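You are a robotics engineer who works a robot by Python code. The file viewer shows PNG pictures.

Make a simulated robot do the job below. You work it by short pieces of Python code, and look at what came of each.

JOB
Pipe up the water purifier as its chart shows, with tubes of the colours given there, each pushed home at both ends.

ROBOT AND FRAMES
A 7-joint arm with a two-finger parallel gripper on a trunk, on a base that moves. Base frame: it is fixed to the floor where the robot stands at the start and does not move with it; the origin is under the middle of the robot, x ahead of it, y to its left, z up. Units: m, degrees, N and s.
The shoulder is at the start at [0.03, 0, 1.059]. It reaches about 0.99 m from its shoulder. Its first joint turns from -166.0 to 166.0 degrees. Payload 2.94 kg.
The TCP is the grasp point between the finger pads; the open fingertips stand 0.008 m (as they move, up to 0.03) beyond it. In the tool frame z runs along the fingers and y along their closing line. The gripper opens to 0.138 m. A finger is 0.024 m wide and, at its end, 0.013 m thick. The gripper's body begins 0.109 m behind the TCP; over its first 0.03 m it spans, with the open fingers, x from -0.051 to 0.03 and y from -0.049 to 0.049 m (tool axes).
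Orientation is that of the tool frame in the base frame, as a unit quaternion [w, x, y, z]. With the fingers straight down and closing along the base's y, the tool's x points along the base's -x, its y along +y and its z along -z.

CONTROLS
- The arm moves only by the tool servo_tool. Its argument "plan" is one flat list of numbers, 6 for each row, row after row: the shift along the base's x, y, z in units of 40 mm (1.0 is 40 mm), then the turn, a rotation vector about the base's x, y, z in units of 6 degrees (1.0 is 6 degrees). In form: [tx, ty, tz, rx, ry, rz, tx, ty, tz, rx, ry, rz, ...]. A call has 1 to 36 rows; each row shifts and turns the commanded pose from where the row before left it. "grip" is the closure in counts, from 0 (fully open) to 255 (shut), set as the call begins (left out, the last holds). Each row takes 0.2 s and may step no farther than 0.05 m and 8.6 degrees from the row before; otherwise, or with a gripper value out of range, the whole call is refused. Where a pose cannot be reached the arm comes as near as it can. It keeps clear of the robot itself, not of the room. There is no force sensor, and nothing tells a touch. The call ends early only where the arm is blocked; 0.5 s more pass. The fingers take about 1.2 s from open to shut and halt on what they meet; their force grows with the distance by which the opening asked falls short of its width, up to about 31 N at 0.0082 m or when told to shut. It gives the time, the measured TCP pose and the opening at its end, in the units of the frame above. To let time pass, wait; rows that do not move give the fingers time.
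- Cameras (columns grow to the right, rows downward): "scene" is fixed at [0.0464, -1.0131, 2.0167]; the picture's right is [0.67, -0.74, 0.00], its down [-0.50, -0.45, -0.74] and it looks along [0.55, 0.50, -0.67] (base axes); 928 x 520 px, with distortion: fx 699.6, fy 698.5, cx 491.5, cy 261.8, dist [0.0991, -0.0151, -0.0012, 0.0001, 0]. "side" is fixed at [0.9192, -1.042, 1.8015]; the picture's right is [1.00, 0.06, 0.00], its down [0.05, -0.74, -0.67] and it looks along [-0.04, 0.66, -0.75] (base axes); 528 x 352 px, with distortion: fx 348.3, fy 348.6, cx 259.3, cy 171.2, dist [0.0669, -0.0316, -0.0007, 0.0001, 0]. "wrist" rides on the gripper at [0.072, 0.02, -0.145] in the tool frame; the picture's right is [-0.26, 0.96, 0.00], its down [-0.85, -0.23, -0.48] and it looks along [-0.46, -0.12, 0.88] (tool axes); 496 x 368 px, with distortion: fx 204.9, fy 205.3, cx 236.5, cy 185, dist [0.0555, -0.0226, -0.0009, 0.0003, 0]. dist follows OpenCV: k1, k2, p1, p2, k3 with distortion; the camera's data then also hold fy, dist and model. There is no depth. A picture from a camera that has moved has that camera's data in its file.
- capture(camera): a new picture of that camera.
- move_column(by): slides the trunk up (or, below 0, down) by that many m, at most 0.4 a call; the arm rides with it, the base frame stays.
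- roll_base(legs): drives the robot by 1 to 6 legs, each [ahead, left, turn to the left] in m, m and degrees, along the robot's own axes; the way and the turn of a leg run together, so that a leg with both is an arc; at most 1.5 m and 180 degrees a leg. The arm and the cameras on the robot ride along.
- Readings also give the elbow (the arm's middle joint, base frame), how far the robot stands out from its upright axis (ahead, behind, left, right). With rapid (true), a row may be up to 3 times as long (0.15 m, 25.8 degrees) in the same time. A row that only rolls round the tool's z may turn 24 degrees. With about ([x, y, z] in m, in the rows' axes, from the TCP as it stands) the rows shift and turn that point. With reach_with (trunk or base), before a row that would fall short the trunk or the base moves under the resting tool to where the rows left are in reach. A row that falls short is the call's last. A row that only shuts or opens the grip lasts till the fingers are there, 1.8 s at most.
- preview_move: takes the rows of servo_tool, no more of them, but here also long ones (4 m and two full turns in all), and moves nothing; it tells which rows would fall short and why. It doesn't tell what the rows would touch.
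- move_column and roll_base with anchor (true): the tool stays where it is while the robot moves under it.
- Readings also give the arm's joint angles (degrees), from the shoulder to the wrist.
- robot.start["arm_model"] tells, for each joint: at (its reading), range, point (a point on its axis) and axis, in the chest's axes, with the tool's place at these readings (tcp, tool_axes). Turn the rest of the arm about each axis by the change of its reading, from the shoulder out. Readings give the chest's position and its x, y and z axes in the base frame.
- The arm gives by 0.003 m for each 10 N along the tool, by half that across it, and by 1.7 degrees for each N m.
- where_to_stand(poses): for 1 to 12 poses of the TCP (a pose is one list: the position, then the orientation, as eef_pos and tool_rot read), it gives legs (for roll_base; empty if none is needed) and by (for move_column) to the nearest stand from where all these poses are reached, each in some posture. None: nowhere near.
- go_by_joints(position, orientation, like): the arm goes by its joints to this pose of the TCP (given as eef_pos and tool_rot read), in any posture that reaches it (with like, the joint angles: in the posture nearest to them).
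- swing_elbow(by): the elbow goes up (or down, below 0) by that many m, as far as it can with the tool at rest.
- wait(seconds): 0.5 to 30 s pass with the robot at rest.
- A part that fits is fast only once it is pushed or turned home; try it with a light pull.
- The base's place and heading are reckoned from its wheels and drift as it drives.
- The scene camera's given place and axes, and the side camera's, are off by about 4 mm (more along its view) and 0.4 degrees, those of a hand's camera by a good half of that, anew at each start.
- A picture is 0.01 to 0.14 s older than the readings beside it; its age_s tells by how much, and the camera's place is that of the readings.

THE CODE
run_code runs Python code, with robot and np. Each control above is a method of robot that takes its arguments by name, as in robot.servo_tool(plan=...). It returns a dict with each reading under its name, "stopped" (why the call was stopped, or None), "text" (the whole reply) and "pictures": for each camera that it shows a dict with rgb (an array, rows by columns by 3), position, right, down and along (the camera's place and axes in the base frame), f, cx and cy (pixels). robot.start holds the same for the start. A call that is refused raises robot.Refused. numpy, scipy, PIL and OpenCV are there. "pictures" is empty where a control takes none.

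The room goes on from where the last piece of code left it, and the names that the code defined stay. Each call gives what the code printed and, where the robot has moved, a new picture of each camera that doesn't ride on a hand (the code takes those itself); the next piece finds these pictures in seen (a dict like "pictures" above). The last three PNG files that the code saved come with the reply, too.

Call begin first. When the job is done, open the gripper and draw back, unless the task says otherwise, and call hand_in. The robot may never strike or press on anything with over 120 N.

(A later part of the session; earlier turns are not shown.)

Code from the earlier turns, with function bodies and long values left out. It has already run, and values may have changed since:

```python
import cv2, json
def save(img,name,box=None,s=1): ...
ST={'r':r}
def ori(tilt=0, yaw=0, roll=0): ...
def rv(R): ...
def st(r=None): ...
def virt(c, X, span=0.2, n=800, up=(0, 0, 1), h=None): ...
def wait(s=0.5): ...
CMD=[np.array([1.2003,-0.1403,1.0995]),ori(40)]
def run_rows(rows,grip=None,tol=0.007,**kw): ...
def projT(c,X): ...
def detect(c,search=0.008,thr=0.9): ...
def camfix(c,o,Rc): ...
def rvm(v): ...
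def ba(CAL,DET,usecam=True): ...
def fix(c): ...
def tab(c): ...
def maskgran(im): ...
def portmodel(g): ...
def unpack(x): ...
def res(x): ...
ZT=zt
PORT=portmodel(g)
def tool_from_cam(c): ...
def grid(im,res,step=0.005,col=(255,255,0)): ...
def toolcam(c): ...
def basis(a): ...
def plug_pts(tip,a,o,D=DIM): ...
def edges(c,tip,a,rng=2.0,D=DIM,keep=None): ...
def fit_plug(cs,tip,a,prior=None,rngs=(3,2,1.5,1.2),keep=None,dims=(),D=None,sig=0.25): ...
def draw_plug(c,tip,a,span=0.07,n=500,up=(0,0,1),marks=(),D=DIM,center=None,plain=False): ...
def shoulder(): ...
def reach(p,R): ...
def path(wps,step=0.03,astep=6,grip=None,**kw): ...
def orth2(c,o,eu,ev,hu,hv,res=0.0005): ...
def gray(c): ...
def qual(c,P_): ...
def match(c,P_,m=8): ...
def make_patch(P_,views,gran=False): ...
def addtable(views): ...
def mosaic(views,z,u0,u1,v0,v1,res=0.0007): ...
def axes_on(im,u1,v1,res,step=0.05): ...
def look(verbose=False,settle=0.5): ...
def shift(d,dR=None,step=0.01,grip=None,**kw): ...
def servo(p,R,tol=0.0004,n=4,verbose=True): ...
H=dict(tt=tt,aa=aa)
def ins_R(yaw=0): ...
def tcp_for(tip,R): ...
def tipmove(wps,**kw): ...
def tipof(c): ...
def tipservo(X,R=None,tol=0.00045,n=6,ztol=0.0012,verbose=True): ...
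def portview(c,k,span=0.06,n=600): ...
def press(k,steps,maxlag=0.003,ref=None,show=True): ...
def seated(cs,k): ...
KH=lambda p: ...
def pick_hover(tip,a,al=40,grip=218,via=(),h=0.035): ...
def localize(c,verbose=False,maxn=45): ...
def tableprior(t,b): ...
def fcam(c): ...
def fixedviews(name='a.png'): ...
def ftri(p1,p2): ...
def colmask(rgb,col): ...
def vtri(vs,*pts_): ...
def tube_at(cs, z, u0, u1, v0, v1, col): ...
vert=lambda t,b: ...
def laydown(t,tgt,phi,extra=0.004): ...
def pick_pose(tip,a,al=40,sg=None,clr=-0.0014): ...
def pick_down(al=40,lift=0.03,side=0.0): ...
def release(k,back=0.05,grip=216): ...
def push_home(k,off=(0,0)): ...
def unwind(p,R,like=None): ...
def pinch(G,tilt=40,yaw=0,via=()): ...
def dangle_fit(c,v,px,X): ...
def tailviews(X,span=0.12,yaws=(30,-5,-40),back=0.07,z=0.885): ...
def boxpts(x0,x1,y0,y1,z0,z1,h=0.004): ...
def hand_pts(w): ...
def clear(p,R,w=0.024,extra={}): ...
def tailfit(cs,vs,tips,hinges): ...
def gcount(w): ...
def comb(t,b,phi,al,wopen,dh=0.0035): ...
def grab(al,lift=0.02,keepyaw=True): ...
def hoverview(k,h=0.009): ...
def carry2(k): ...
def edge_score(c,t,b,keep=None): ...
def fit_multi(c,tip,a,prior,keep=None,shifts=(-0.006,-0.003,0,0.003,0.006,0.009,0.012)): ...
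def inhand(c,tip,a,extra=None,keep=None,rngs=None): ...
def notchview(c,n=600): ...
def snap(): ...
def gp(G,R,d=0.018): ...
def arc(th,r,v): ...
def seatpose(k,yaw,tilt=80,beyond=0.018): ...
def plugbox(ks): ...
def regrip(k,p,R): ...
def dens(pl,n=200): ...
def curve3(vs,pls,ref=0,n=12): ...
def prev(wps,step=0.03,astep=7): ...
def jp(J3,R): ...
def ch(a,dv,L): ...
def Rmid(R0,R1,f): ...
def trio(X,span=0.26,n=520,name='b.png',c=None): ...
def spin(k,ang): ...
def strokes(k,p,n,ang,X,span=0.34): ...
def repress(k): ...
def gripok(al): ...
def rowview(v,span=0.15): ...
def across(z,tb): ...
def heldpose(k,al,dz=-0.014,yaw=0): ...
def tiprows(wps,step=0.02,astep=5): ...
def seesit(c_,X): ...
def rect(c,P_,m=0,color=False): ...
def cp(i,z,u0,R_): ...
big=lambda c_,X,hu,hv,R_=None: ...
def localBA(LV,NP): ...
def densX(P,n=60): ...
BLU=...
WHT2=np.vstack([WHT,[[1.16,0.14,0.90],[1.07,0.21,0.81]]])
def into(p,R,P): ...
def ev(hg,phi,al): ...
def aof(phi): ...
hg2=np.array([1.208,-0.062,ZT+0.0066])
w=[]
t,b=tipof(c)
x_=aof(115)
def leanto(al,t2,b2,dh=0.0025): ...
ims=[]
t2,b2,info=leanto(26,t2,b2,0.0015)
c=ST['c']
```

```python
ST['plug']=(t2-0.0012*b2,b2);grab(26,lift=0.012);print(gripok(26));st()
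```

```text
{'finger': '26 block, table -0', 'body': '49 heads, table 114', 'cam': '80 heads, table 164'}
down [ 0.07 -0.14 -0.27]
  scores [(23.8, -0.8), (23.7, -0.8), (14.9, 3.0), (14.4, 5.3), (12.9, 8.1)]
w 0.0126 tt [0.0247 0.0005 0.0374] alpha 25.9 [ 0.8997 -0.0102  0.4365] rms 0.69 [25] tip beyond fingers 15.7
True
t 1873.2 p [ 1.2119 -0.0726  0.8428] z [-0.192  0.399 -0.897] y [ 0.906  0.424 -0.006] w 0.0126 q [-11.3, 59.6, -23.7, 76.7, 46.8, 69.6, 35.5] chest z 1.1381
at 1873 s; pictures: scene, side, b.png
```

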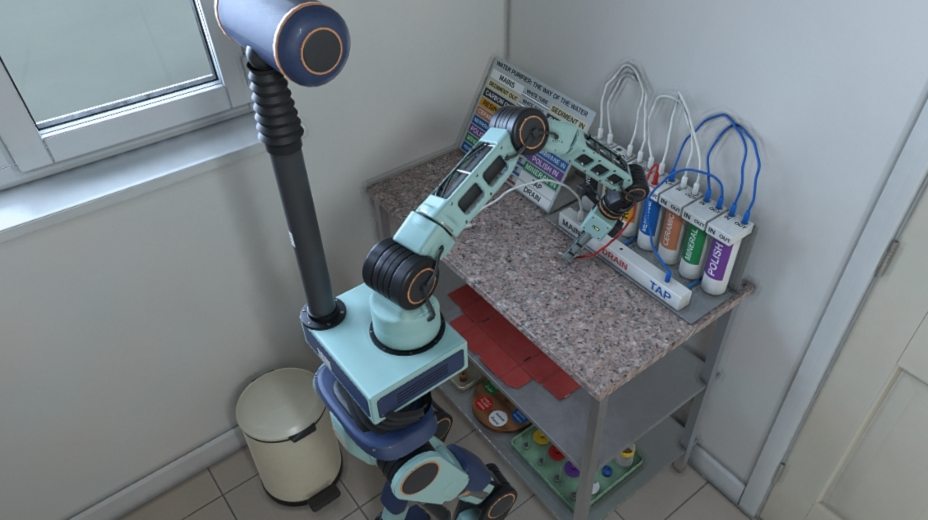

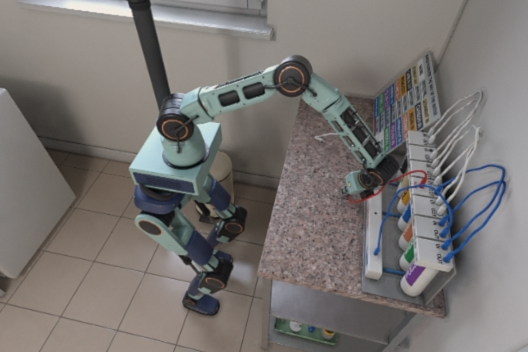

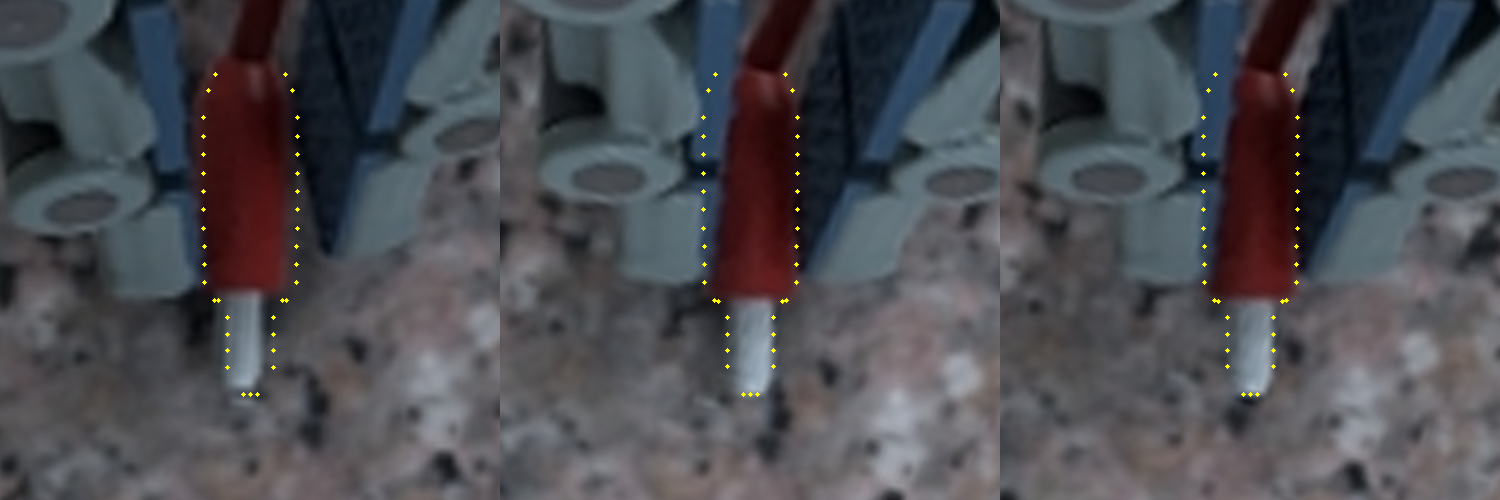

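```python
Ri=ins_R(0);PD=PORT['D']
wps=[([1.19,-0.07,0.85],ori(-5,-55)),([1.19,-0.12,0.88],ori(20,-30)),([1.22,-0.145,0.895],ori(48,-8)),([1.275,-0.151,0.885],Ri),(PD+[0,0,0.02],Ri)]
rows,mins=tiprows(wps+[(PD-[0,0,0.014],Ri)])
for m,w_ in zip(mins,wps+[(PD-[0,0,0.014],Ri)]): print(m,min(into(np.array(w_[0])-w_[1]@H['tt'],w_[1],WHT2).values()),min(into(np.array(w_[0])-w_[1]@H['tt'],w_[1],BLU).values()))
print(robot.preview_move(plan=[float(x) for row in rows for x in row])['text'][:300])
tipmove(wps,step=0.02,astep=5);hoverview('D',0.012)
```

```text
('0.552', {'finger': '55 block', 'body': '91 heads', 'cam': '128 heads'}) 70 89
('0.458', {'finger': '75 block', 'body': '148 heads', 'cam': '206 heads'}) 104 143
('0.343', {'finger': '83 block', 'body': '186 table', 'cam': '145 table'}) 138 144
('0.352', {'finger': '50 block', 'body': '141 table', 'cam': '82 table'}) 127 104
('0.381', {'finger': '36 block', 'body': '128 table', 'cam': '68 table'}) 113 78
('0.393', {'finger': '2 block', 'body': '94 table', 'cam': '34 table'}) 116 81
every row is in reach
 tip e [-0.2  -1.69 -8.46] [-0.25  0.02  0.  ] n 33 [0.07 0.11 0.14]
 tip e [-0.54 -0.27  0.62] [-0.25  0.02  0.  ] n 35 [0.07 0.11 0.16]
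t 1880.8 p [ 1.2792 -0.1519  0.9005] z [ 0.9    0.003 -0.435] y [0.004 1.    0.014] w 0.0126 q [-17.3, 48.8, -18.9, 125.5, -2.4, -56.6, 17.0] chest z 1.1386
at 1881 s; pictures: scene, side, a.png, c.png
```

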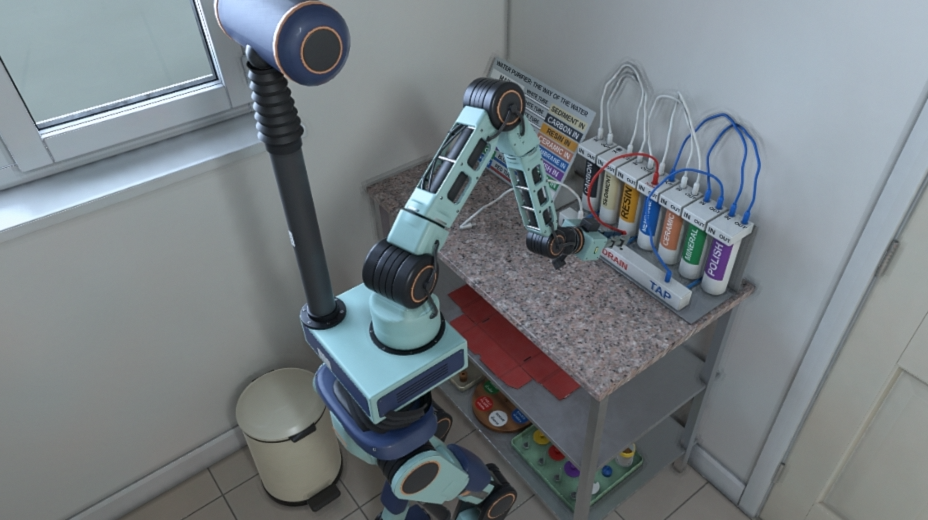

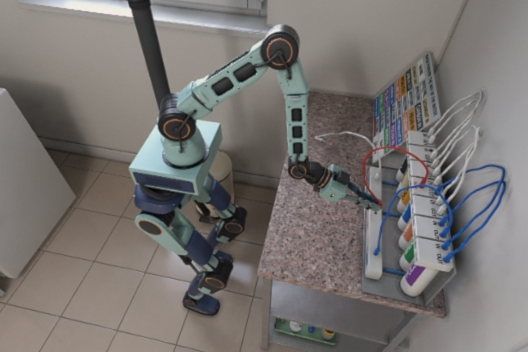

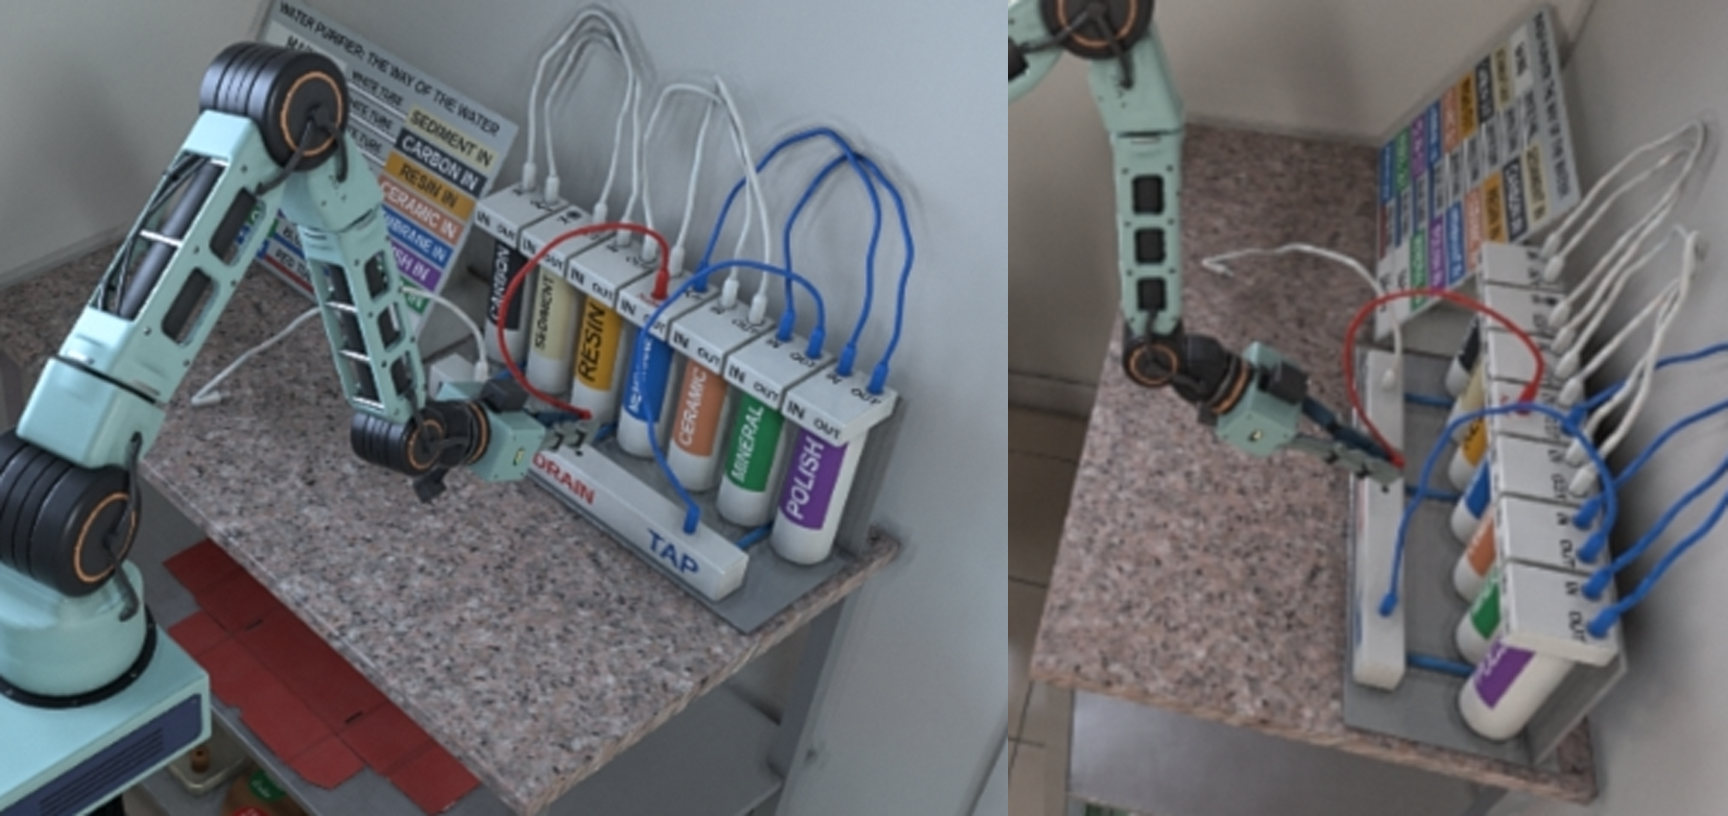

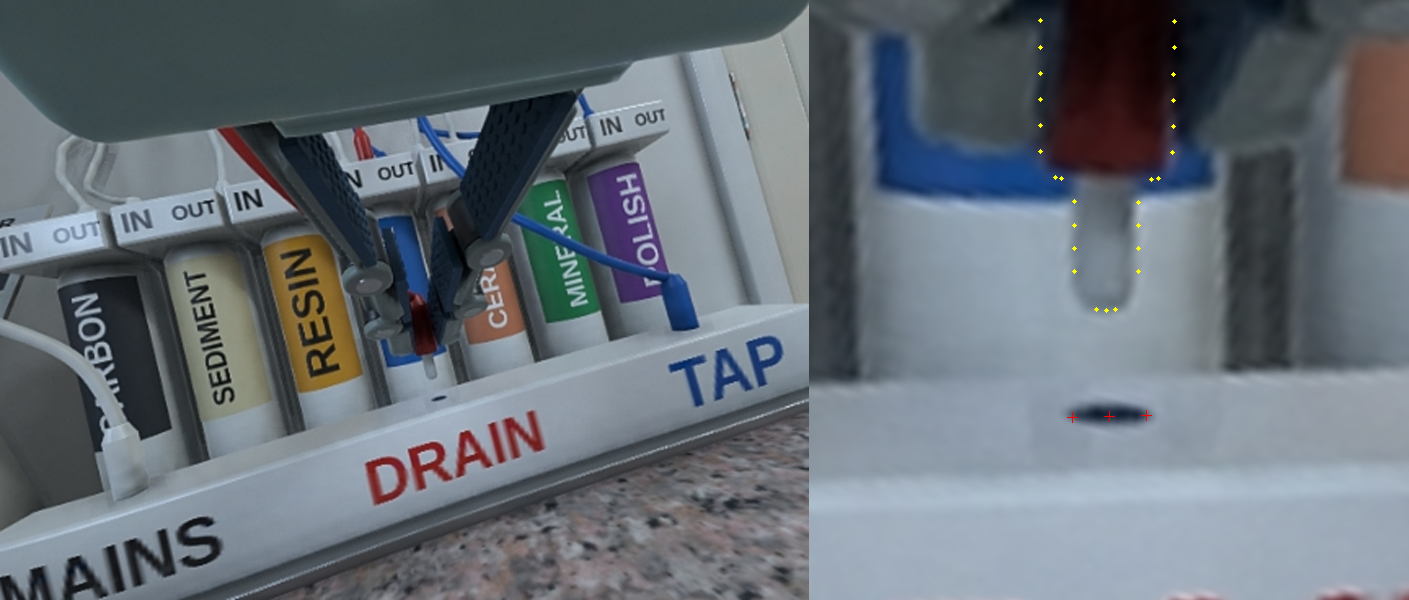

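```python
ok=push_home('D',(-0.0003,-0.0002));print(ok);st()
```

```text
start [-0.33 -0.43  2.74] n 35 [0.06 0.09 0.14]
 depth/lag: -0.7/-0.0(-0.3,-0.4;37) 1.3/-0.0(-0.2,-0.3;36) 2.8/0.4(-0.5,-0.4;36) 4.0/1.2(-0.6,-0.4;32) 4.9/2.3(-0.6,-0.5;27) 7.5/1.8(-0.7,-0.4;27) 8.2/3.1(-0.6,-0.3;30) 8.8/4.5(-0.7,-0.4;27) 9.3/5.9(-0.6,-0.4;27) 12.5/4.7(-0.7,-0.4;27) 13.9/5.4(-0.5,-0.3;31) 14.0/7.3(-0.6,-0.4;27) 13.9/0.0(-0.5,-0.3;34) 13.9/-1.7(-0.5,-0.3;36) 13.9/5.0(-0.5,-0.3;31) 14.0/7.9(-0.2,-0.3;38) 13.9/0.9(-0.4,-0.3;37)
home 13.95, under the pull 13.88, at last 13.93, w 0.0126
True
t 1900.1 p [ 1.2779 -0.1521  0.876 ] z [ 0.902  0.003 -0.431] y [0.004 1.    0.015] w 0.0126 q [-16.6, 53.3, -17.8, 124.1, -1.0, -59.9, 16.8] chest z 1.1393
at 1900 s; pictures: scene, side, c.png
```

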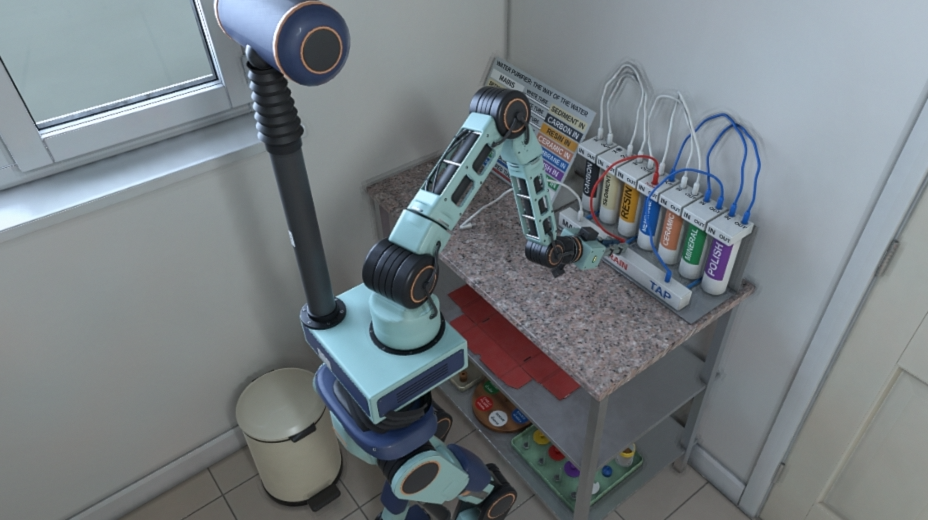

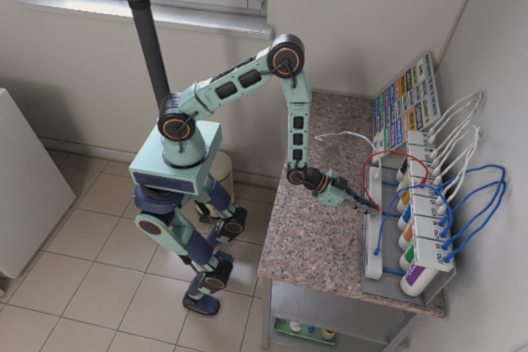

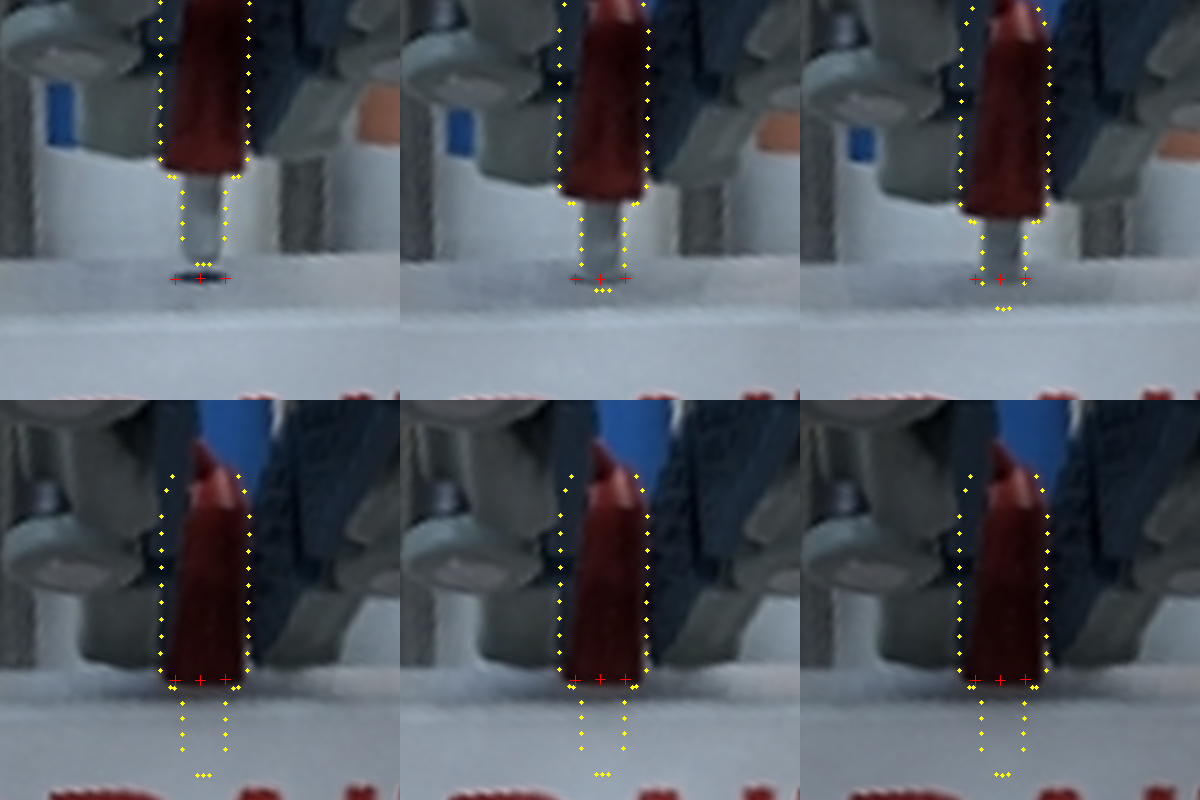

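```python
run_rows([[0]*6]*2,grip=216);shift([-0.015,0,0.001],step=0.008);shift([-0.02,-0.003,0.0],step=0.008)
c=trio(PD+[-0.02,0.02,0.05],span=0.2);save(virt(c,PD+[0,0,0.015],0.07,500)['rgb'],'c.png');st()
```

```text
t 1904.0 p [ 1.2415 -0.1561  0.8761] z [ 0.902  0.003 -0.431] y [0.004 1.    0.015] w 0.0213 q [-16.6, 52.4, -17.7, 130.3, -1.0, -65.3, 16.4] chest z 1.1393
at 1904 s; pictures: scene, side, b.png, c.png
```

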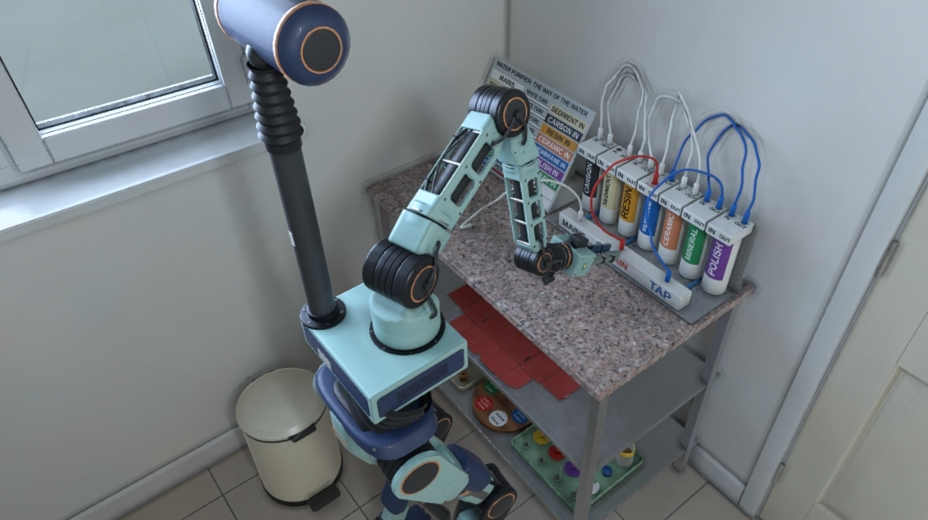

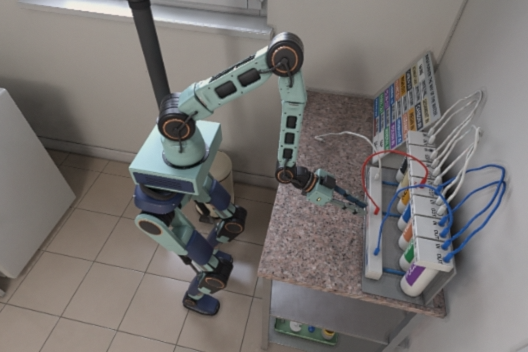

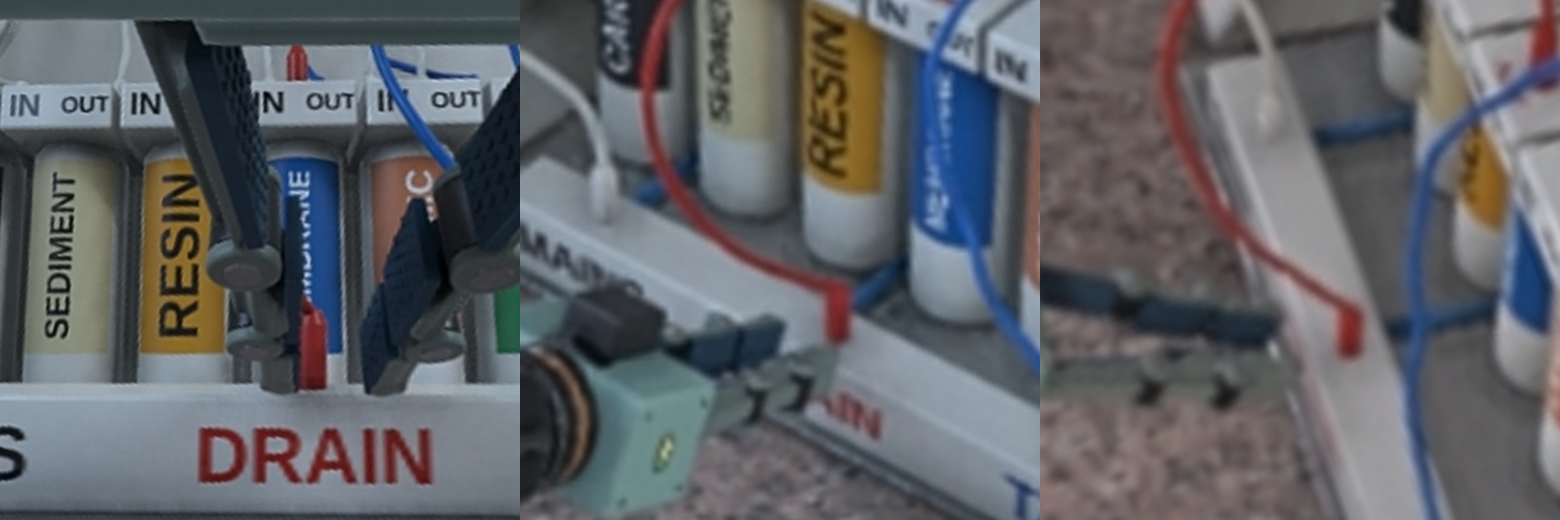

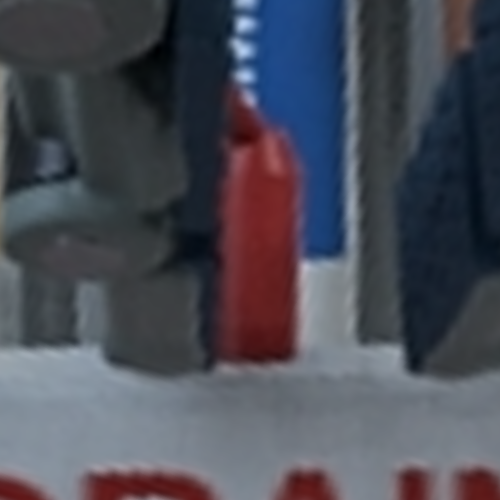

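```python
path([([1.20,-0.165,0.90],ori(50,0)),([1.14,-0.15,0.98],ori(20,0)),([1.11,-0.10,1.04],ori(10,0))],step=0.02);st()
unwind([1.08,-0.02,1.06],ori(10,0))
fixedviews();X,e=ftri((203,401),(1214,267));print(X,e);X[2]=ZT+0.0066
path([([1.0,0.15,1.0],ori(10,10))],grip=100)
cs,vs=tailviews(X+[0.01,0,0.01],span=0.2,back=0.075,yaws=(35,0,-35),z=0.90);st()
```

```text
t 1907.4 p [ 1.1105 -0.0967  1.0402] z [ 0.18  -0.    -0.984] y [0.009 1.    0.001] w 0.0213 q [17.7, 11.1, 28.4, 116.4, -10.1, 44.0, 17.3] chest z 1.1393 
t 1910.6 p [ 1.081  -0.0201  1.0587] z [ 0.172 -0.002 -0.985] y [ 0.003  1.    -0.002] w 0.0216 q [-37.1, 7.6, -18.5, 116.1, -1.3, 47.3, 20.2] chest z 1.139 
[1.079  0.2186 0.8019] [0.0017, 0.0017]
t 1918.7 p [1.0127 0.2546 0.9011] z [ 0.21  -0.151 -0.966] y [ 0.572  0.82  -0.004] w 0.0833 q [-77.9, 45.1, -29.8, 93.9, 8.0, 45.8, 85.5] chest z 1.1392
at 1919 s; pictures: scene, side, a.png, b.png
```

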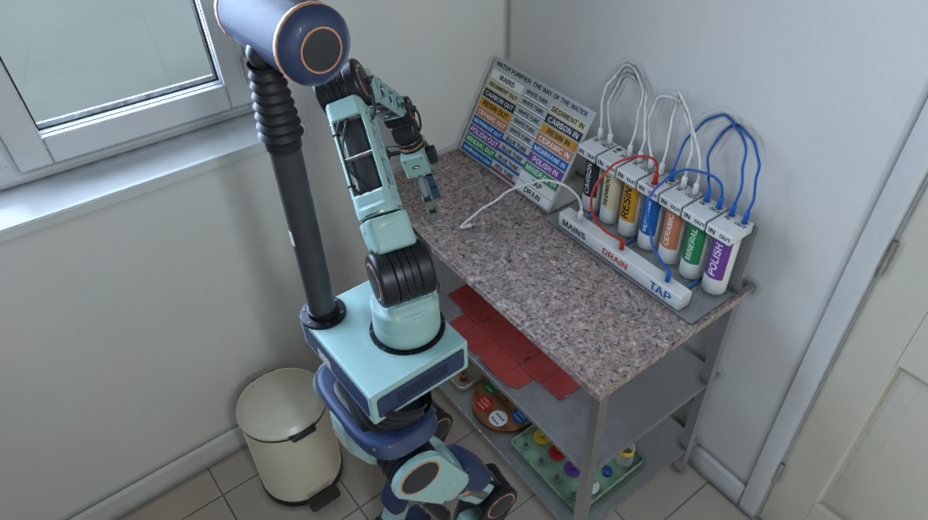

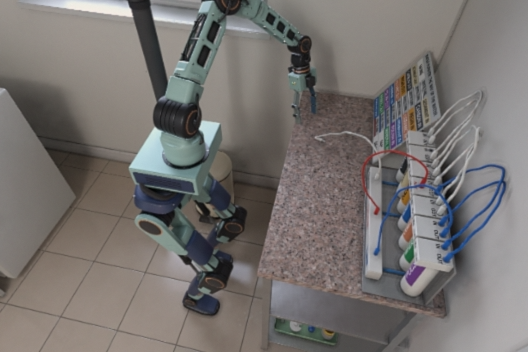

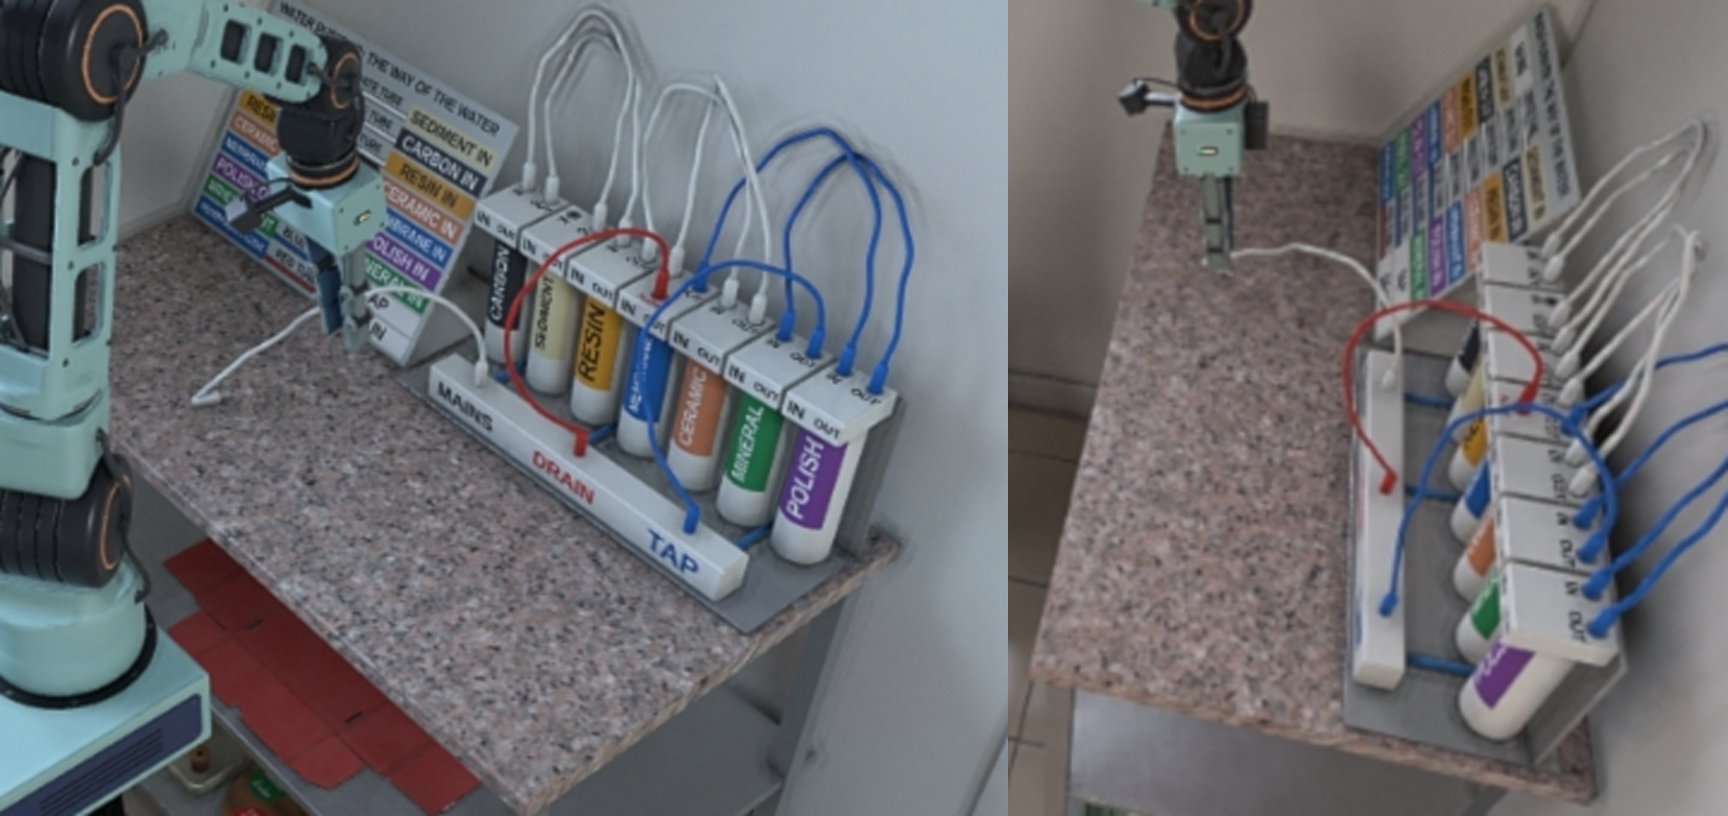

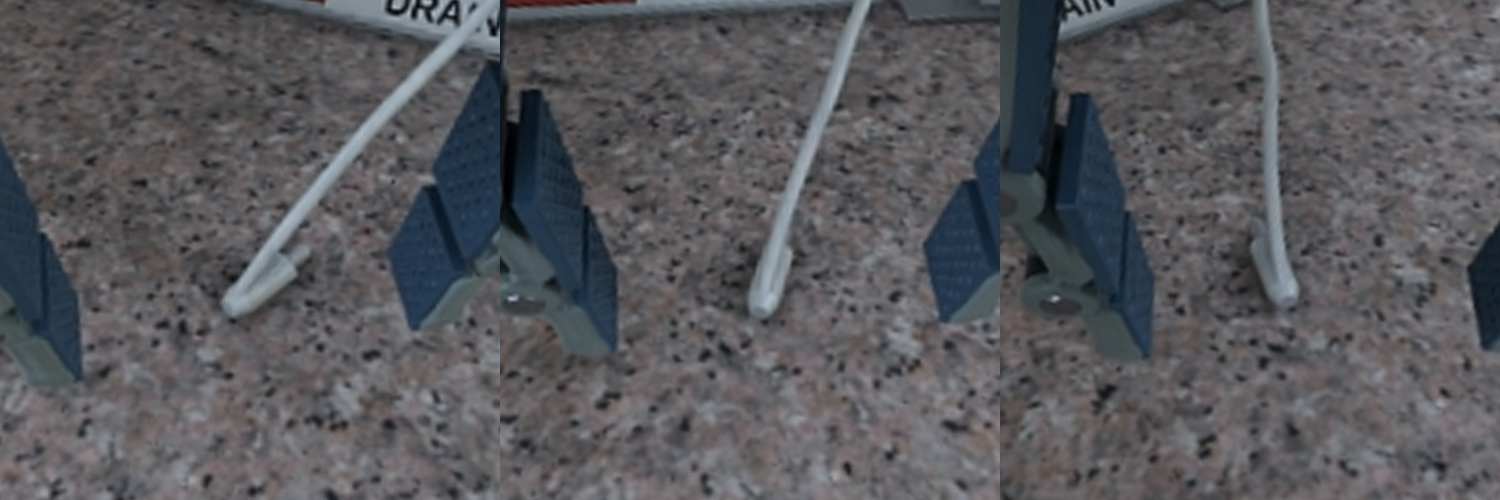

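```python
pl=[[(234,300),(270,250),(320,186),(365,132),(420,78),(470,28)],[(763,300),(778,240),(800,172),(825,108),(846,48),(864,0)],[(1287,293),(1276,240),(1271,170),(1271,100),(1267,45),(1259,0)]]
cv=curve3(vs,pl,1,10);print(cv.round(4))
hgW,e=vtri(vs,(232,306),(762,307),(1286,297));print(hgW,e)
```

```text
[[ 1.0689  0.2155  0.8113  1.0077]
 [ 1.0788  0.2112  0.8197  1.776 ]
 [ 1.0882  0.2067  0.8286  1.8091]
 [ 1.0965  0.2017  0.8382  1.4903]
 [ 1.1045  0.1966  0.8478  1.2996]
 [ 1.112   0.1911  0.8573  1.6493]
 [ 1.1198  0.1857  0.8665  1.8788]
 [ 1.1299  0.18    0.8741  1.0358]
 [ 1.1421  0.1737  0.8806  0.7524]
 [ 1.1543  0.167   0.8874 14.4018]]
[1.0678 0.2163 0.8081] [0.0002, 0.0003, 0.0002]
at 1919 s; pictures: none, as the robot has not moved
```

```python
G=np.array([1.1055,0.1958,0.849]);tb=cv[5,:3]-cv[3,:3];tb/=np.linalg.norm(tb)
Rg=across(ori(38,-32)[:,2],tb);pg,_=gp(G,Rg,0.018);print(Rg.round(2),reach(pg,Rg),clear(pg,Rg,0.022))
path([(pg-0.06*Rg[:,2],Rg)],grip=gcount(0.022));c=look(True)
shift(pg-c['p'],step=0.012);c=look();im0=virt(c,G,0.12,500)['rgb']
run_rows([[0]*6]*3,grip=248);w=ST['r']['gripper_width'];print('pinch w',w)
c=look();im1=virt(c,G,0.12,500)['rgb']
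if w>0.0043:
    shift([-0.012,0.005,0.055],step=0.01);wait(1.5);c=look();X=hgW+[-0.012,0.005,0.03];v=virt(c,X,0.16,500)
    save(np.hstack([im0,im1,v['rgb']]),'b.png')
else: save(np.hstack([im0,im1]),'b.png')
fixedviews();st()
```

```text
[[-0.65  0.55  0.52]
 [ 0.44  0.84 -0.33]
 [-0.62  0.02 -0.79]] 0.5333955589015603 {'finger': '169 chart, table 32', 'body': '267 chart, table 127', 'cam': '305 chart, table 100'}
fix n 45 shift [-0.27 -0.74 -0.05] [-0.07 -0.02 -0.05] rms 0.58 sd [0.13 0.2  0.14]
pinch w 0.0056
t 1928.0 p [1.0837 0.2075 0.9188] z [ 0.523 -0.323 -0.789] y [0.546 0.838 0.019] w 0.0055 q [-89.2, 53.4, -44.7, 95.5, -5.4, 41.5, 96.5] chest z 1.1392
at 1929 s; pictures: scene, side, b.png, a.png
```

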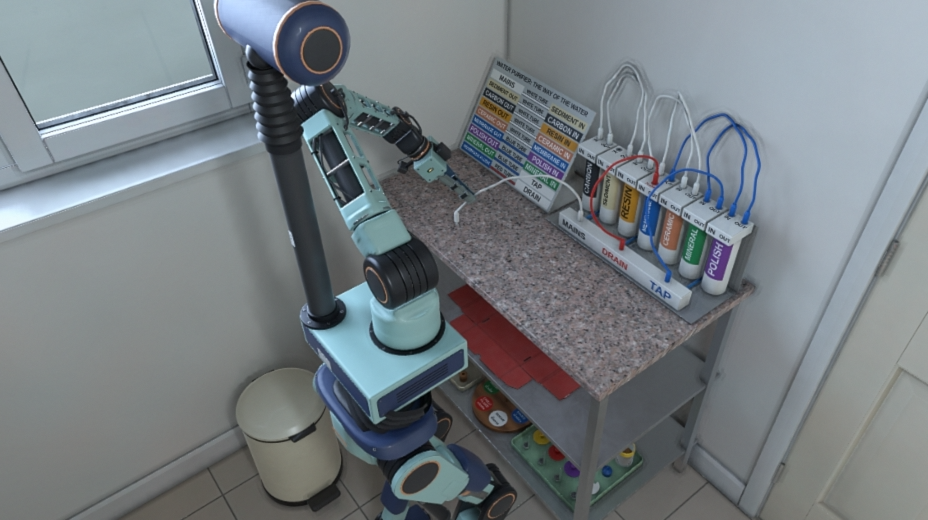

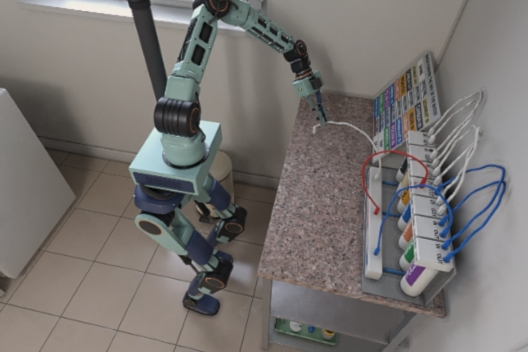

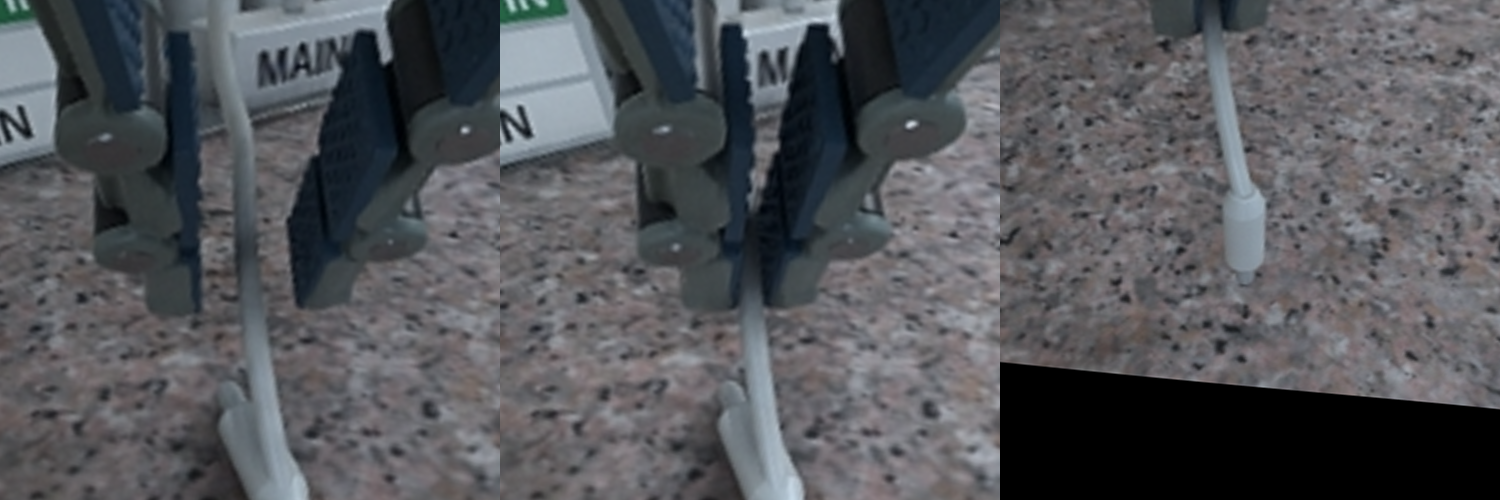

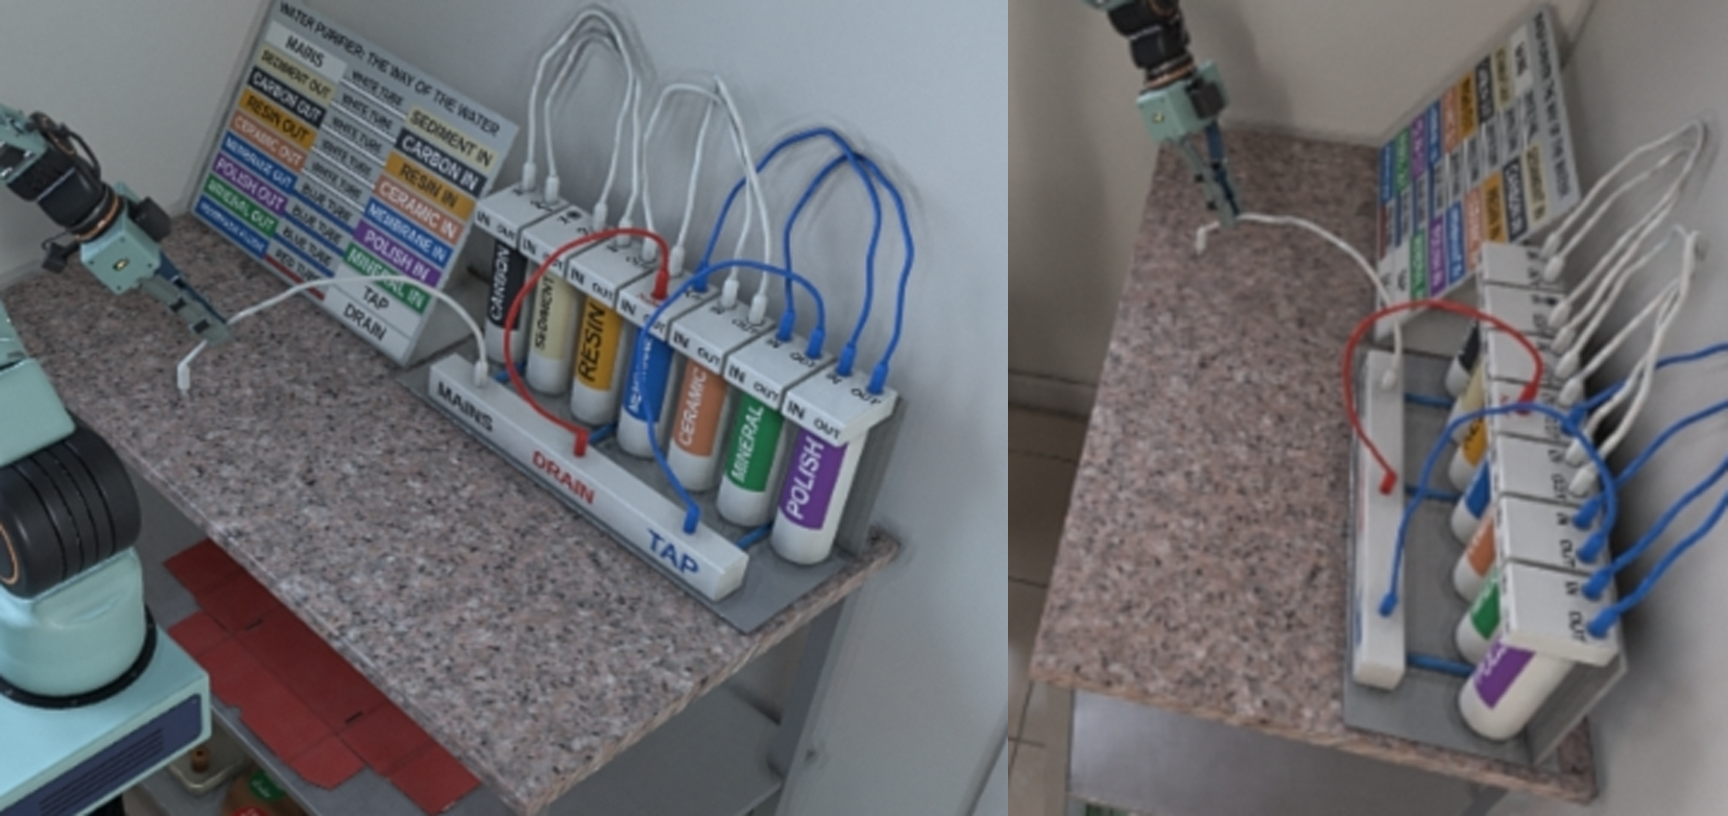

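```python
t=dangle_fit(c,v,(244,232),X);print(ftri((184,396),(1200,254)))
t0=t.copy();t0[2]=min(t[2],0.8165)
laydown(t0,(1.018,0.223),170,extra=-0.003);wait(1.0);c=look();Xv=np.array([1.05,0.217,0.81]);im0=virt(c,Xv,0.16,500)['rgb']
run_rows([[0]*6]*2,grip=gcount(0.012));run_rows([[0]*6]*2,grip=gcount(0.03));wait(1.0);c=look();im1=virt(c,Xv,0.16,500)['rgb']
save(np.hstack([im0,im1]),'b.png');fixedviews()
```

```text
[1.0589 0.2208 0.8179] [-0.0079  0.0018 -1.    ] 0.6189916721313141 [0.4144 0.3997 0.8616 0.2188 0.1486]
(array([1.0569, 0.2244, 0.8167]), [0.0017, 0.0017])
at 1941 s; pictures: scene, side, b.png, a.png
```

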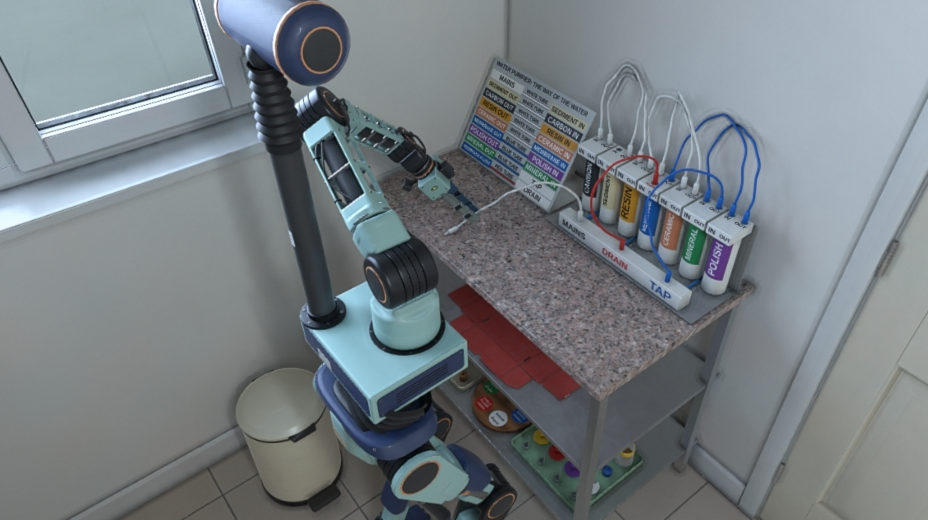

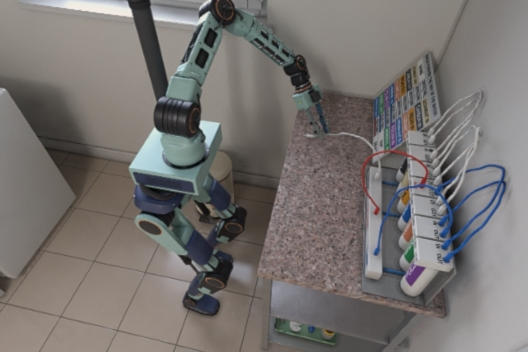

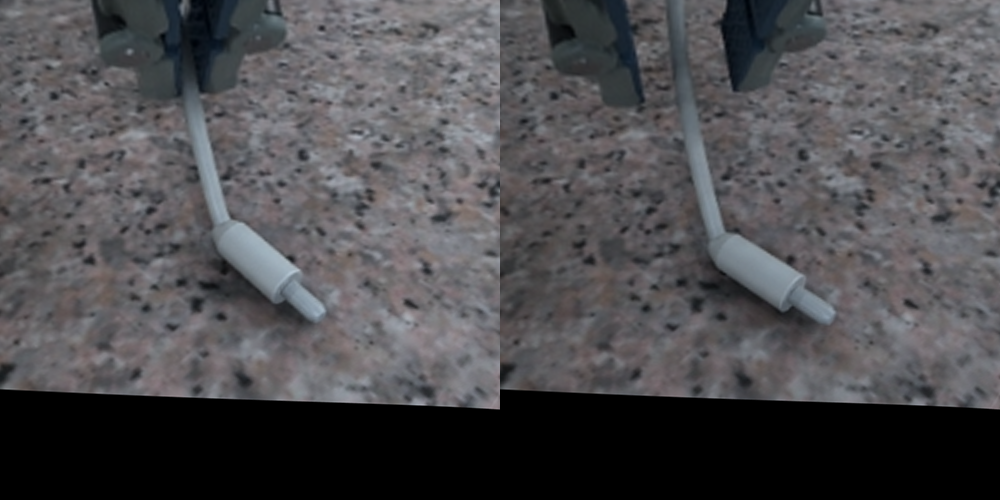

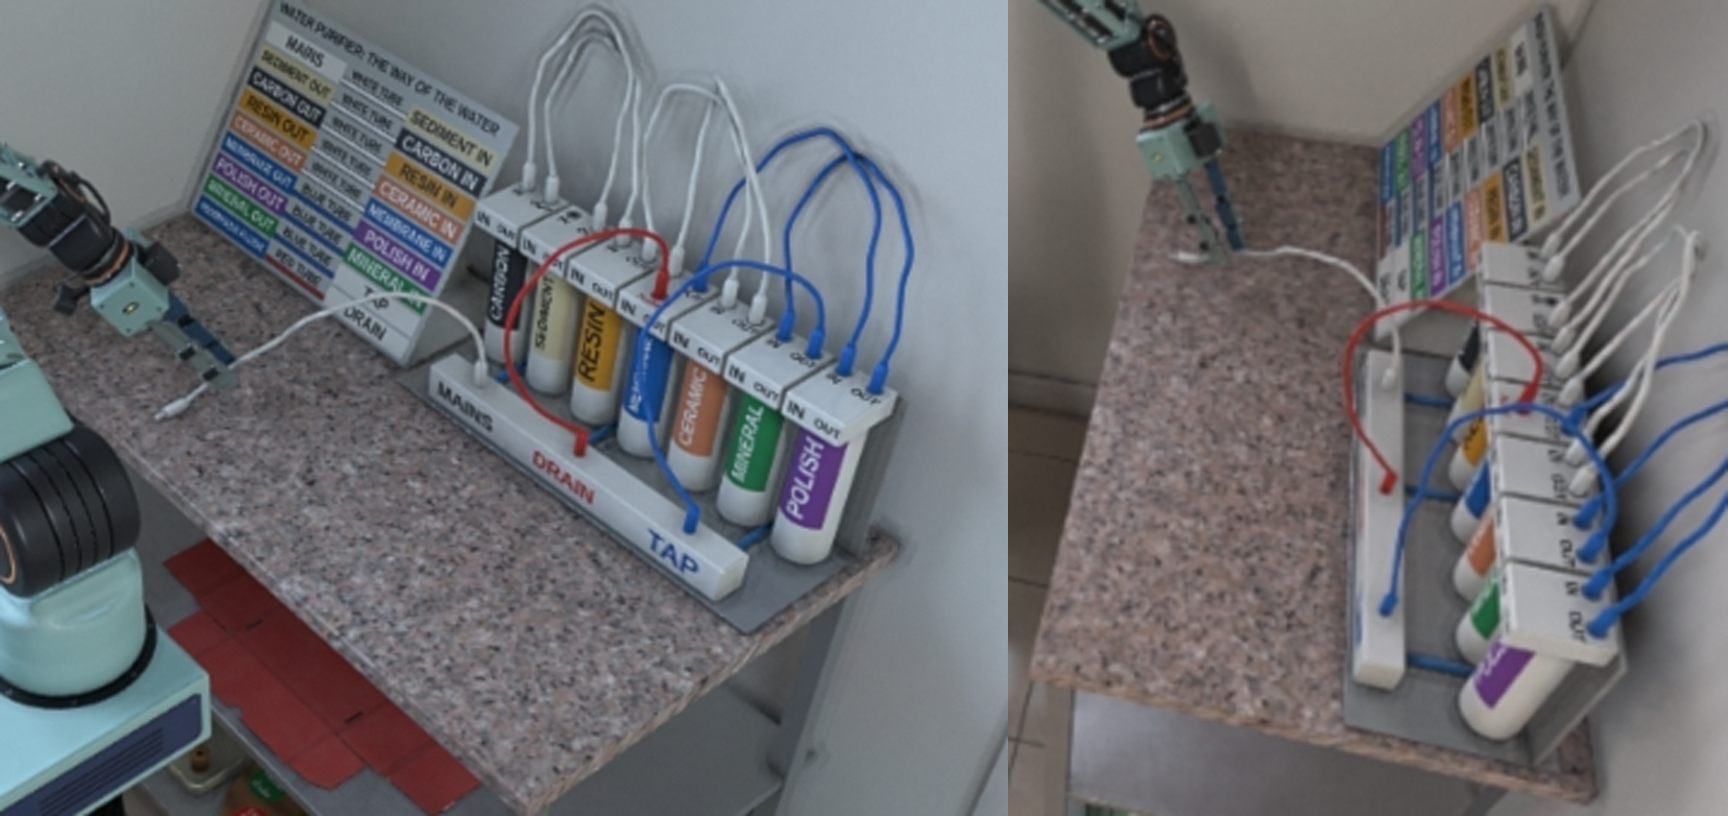

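```python
run_rows([[0]*6]*2,grip=gcount(0.04));shift(-0.05*CMD[1][:,2]+[0,0,0.005],step=0.012)
cs,vs=tailviews(np.array([1.04,0.218,0.808]),span=0.14,back=0.05,yaws=(-30,5,35),z=0.895);st()
```

```text
t 1948.7 p [0.9897 0.1819 0.8951] z [ 0.215  0.154 -0.964] y [-0.576  0.817  0.002] w 0.083 q [-49.9, 26.8, -2.4, 123.4, -8.8, 15.1, 21.3] chest z 1.1392
at 1949 s; pictures: scene, side, b.png
```

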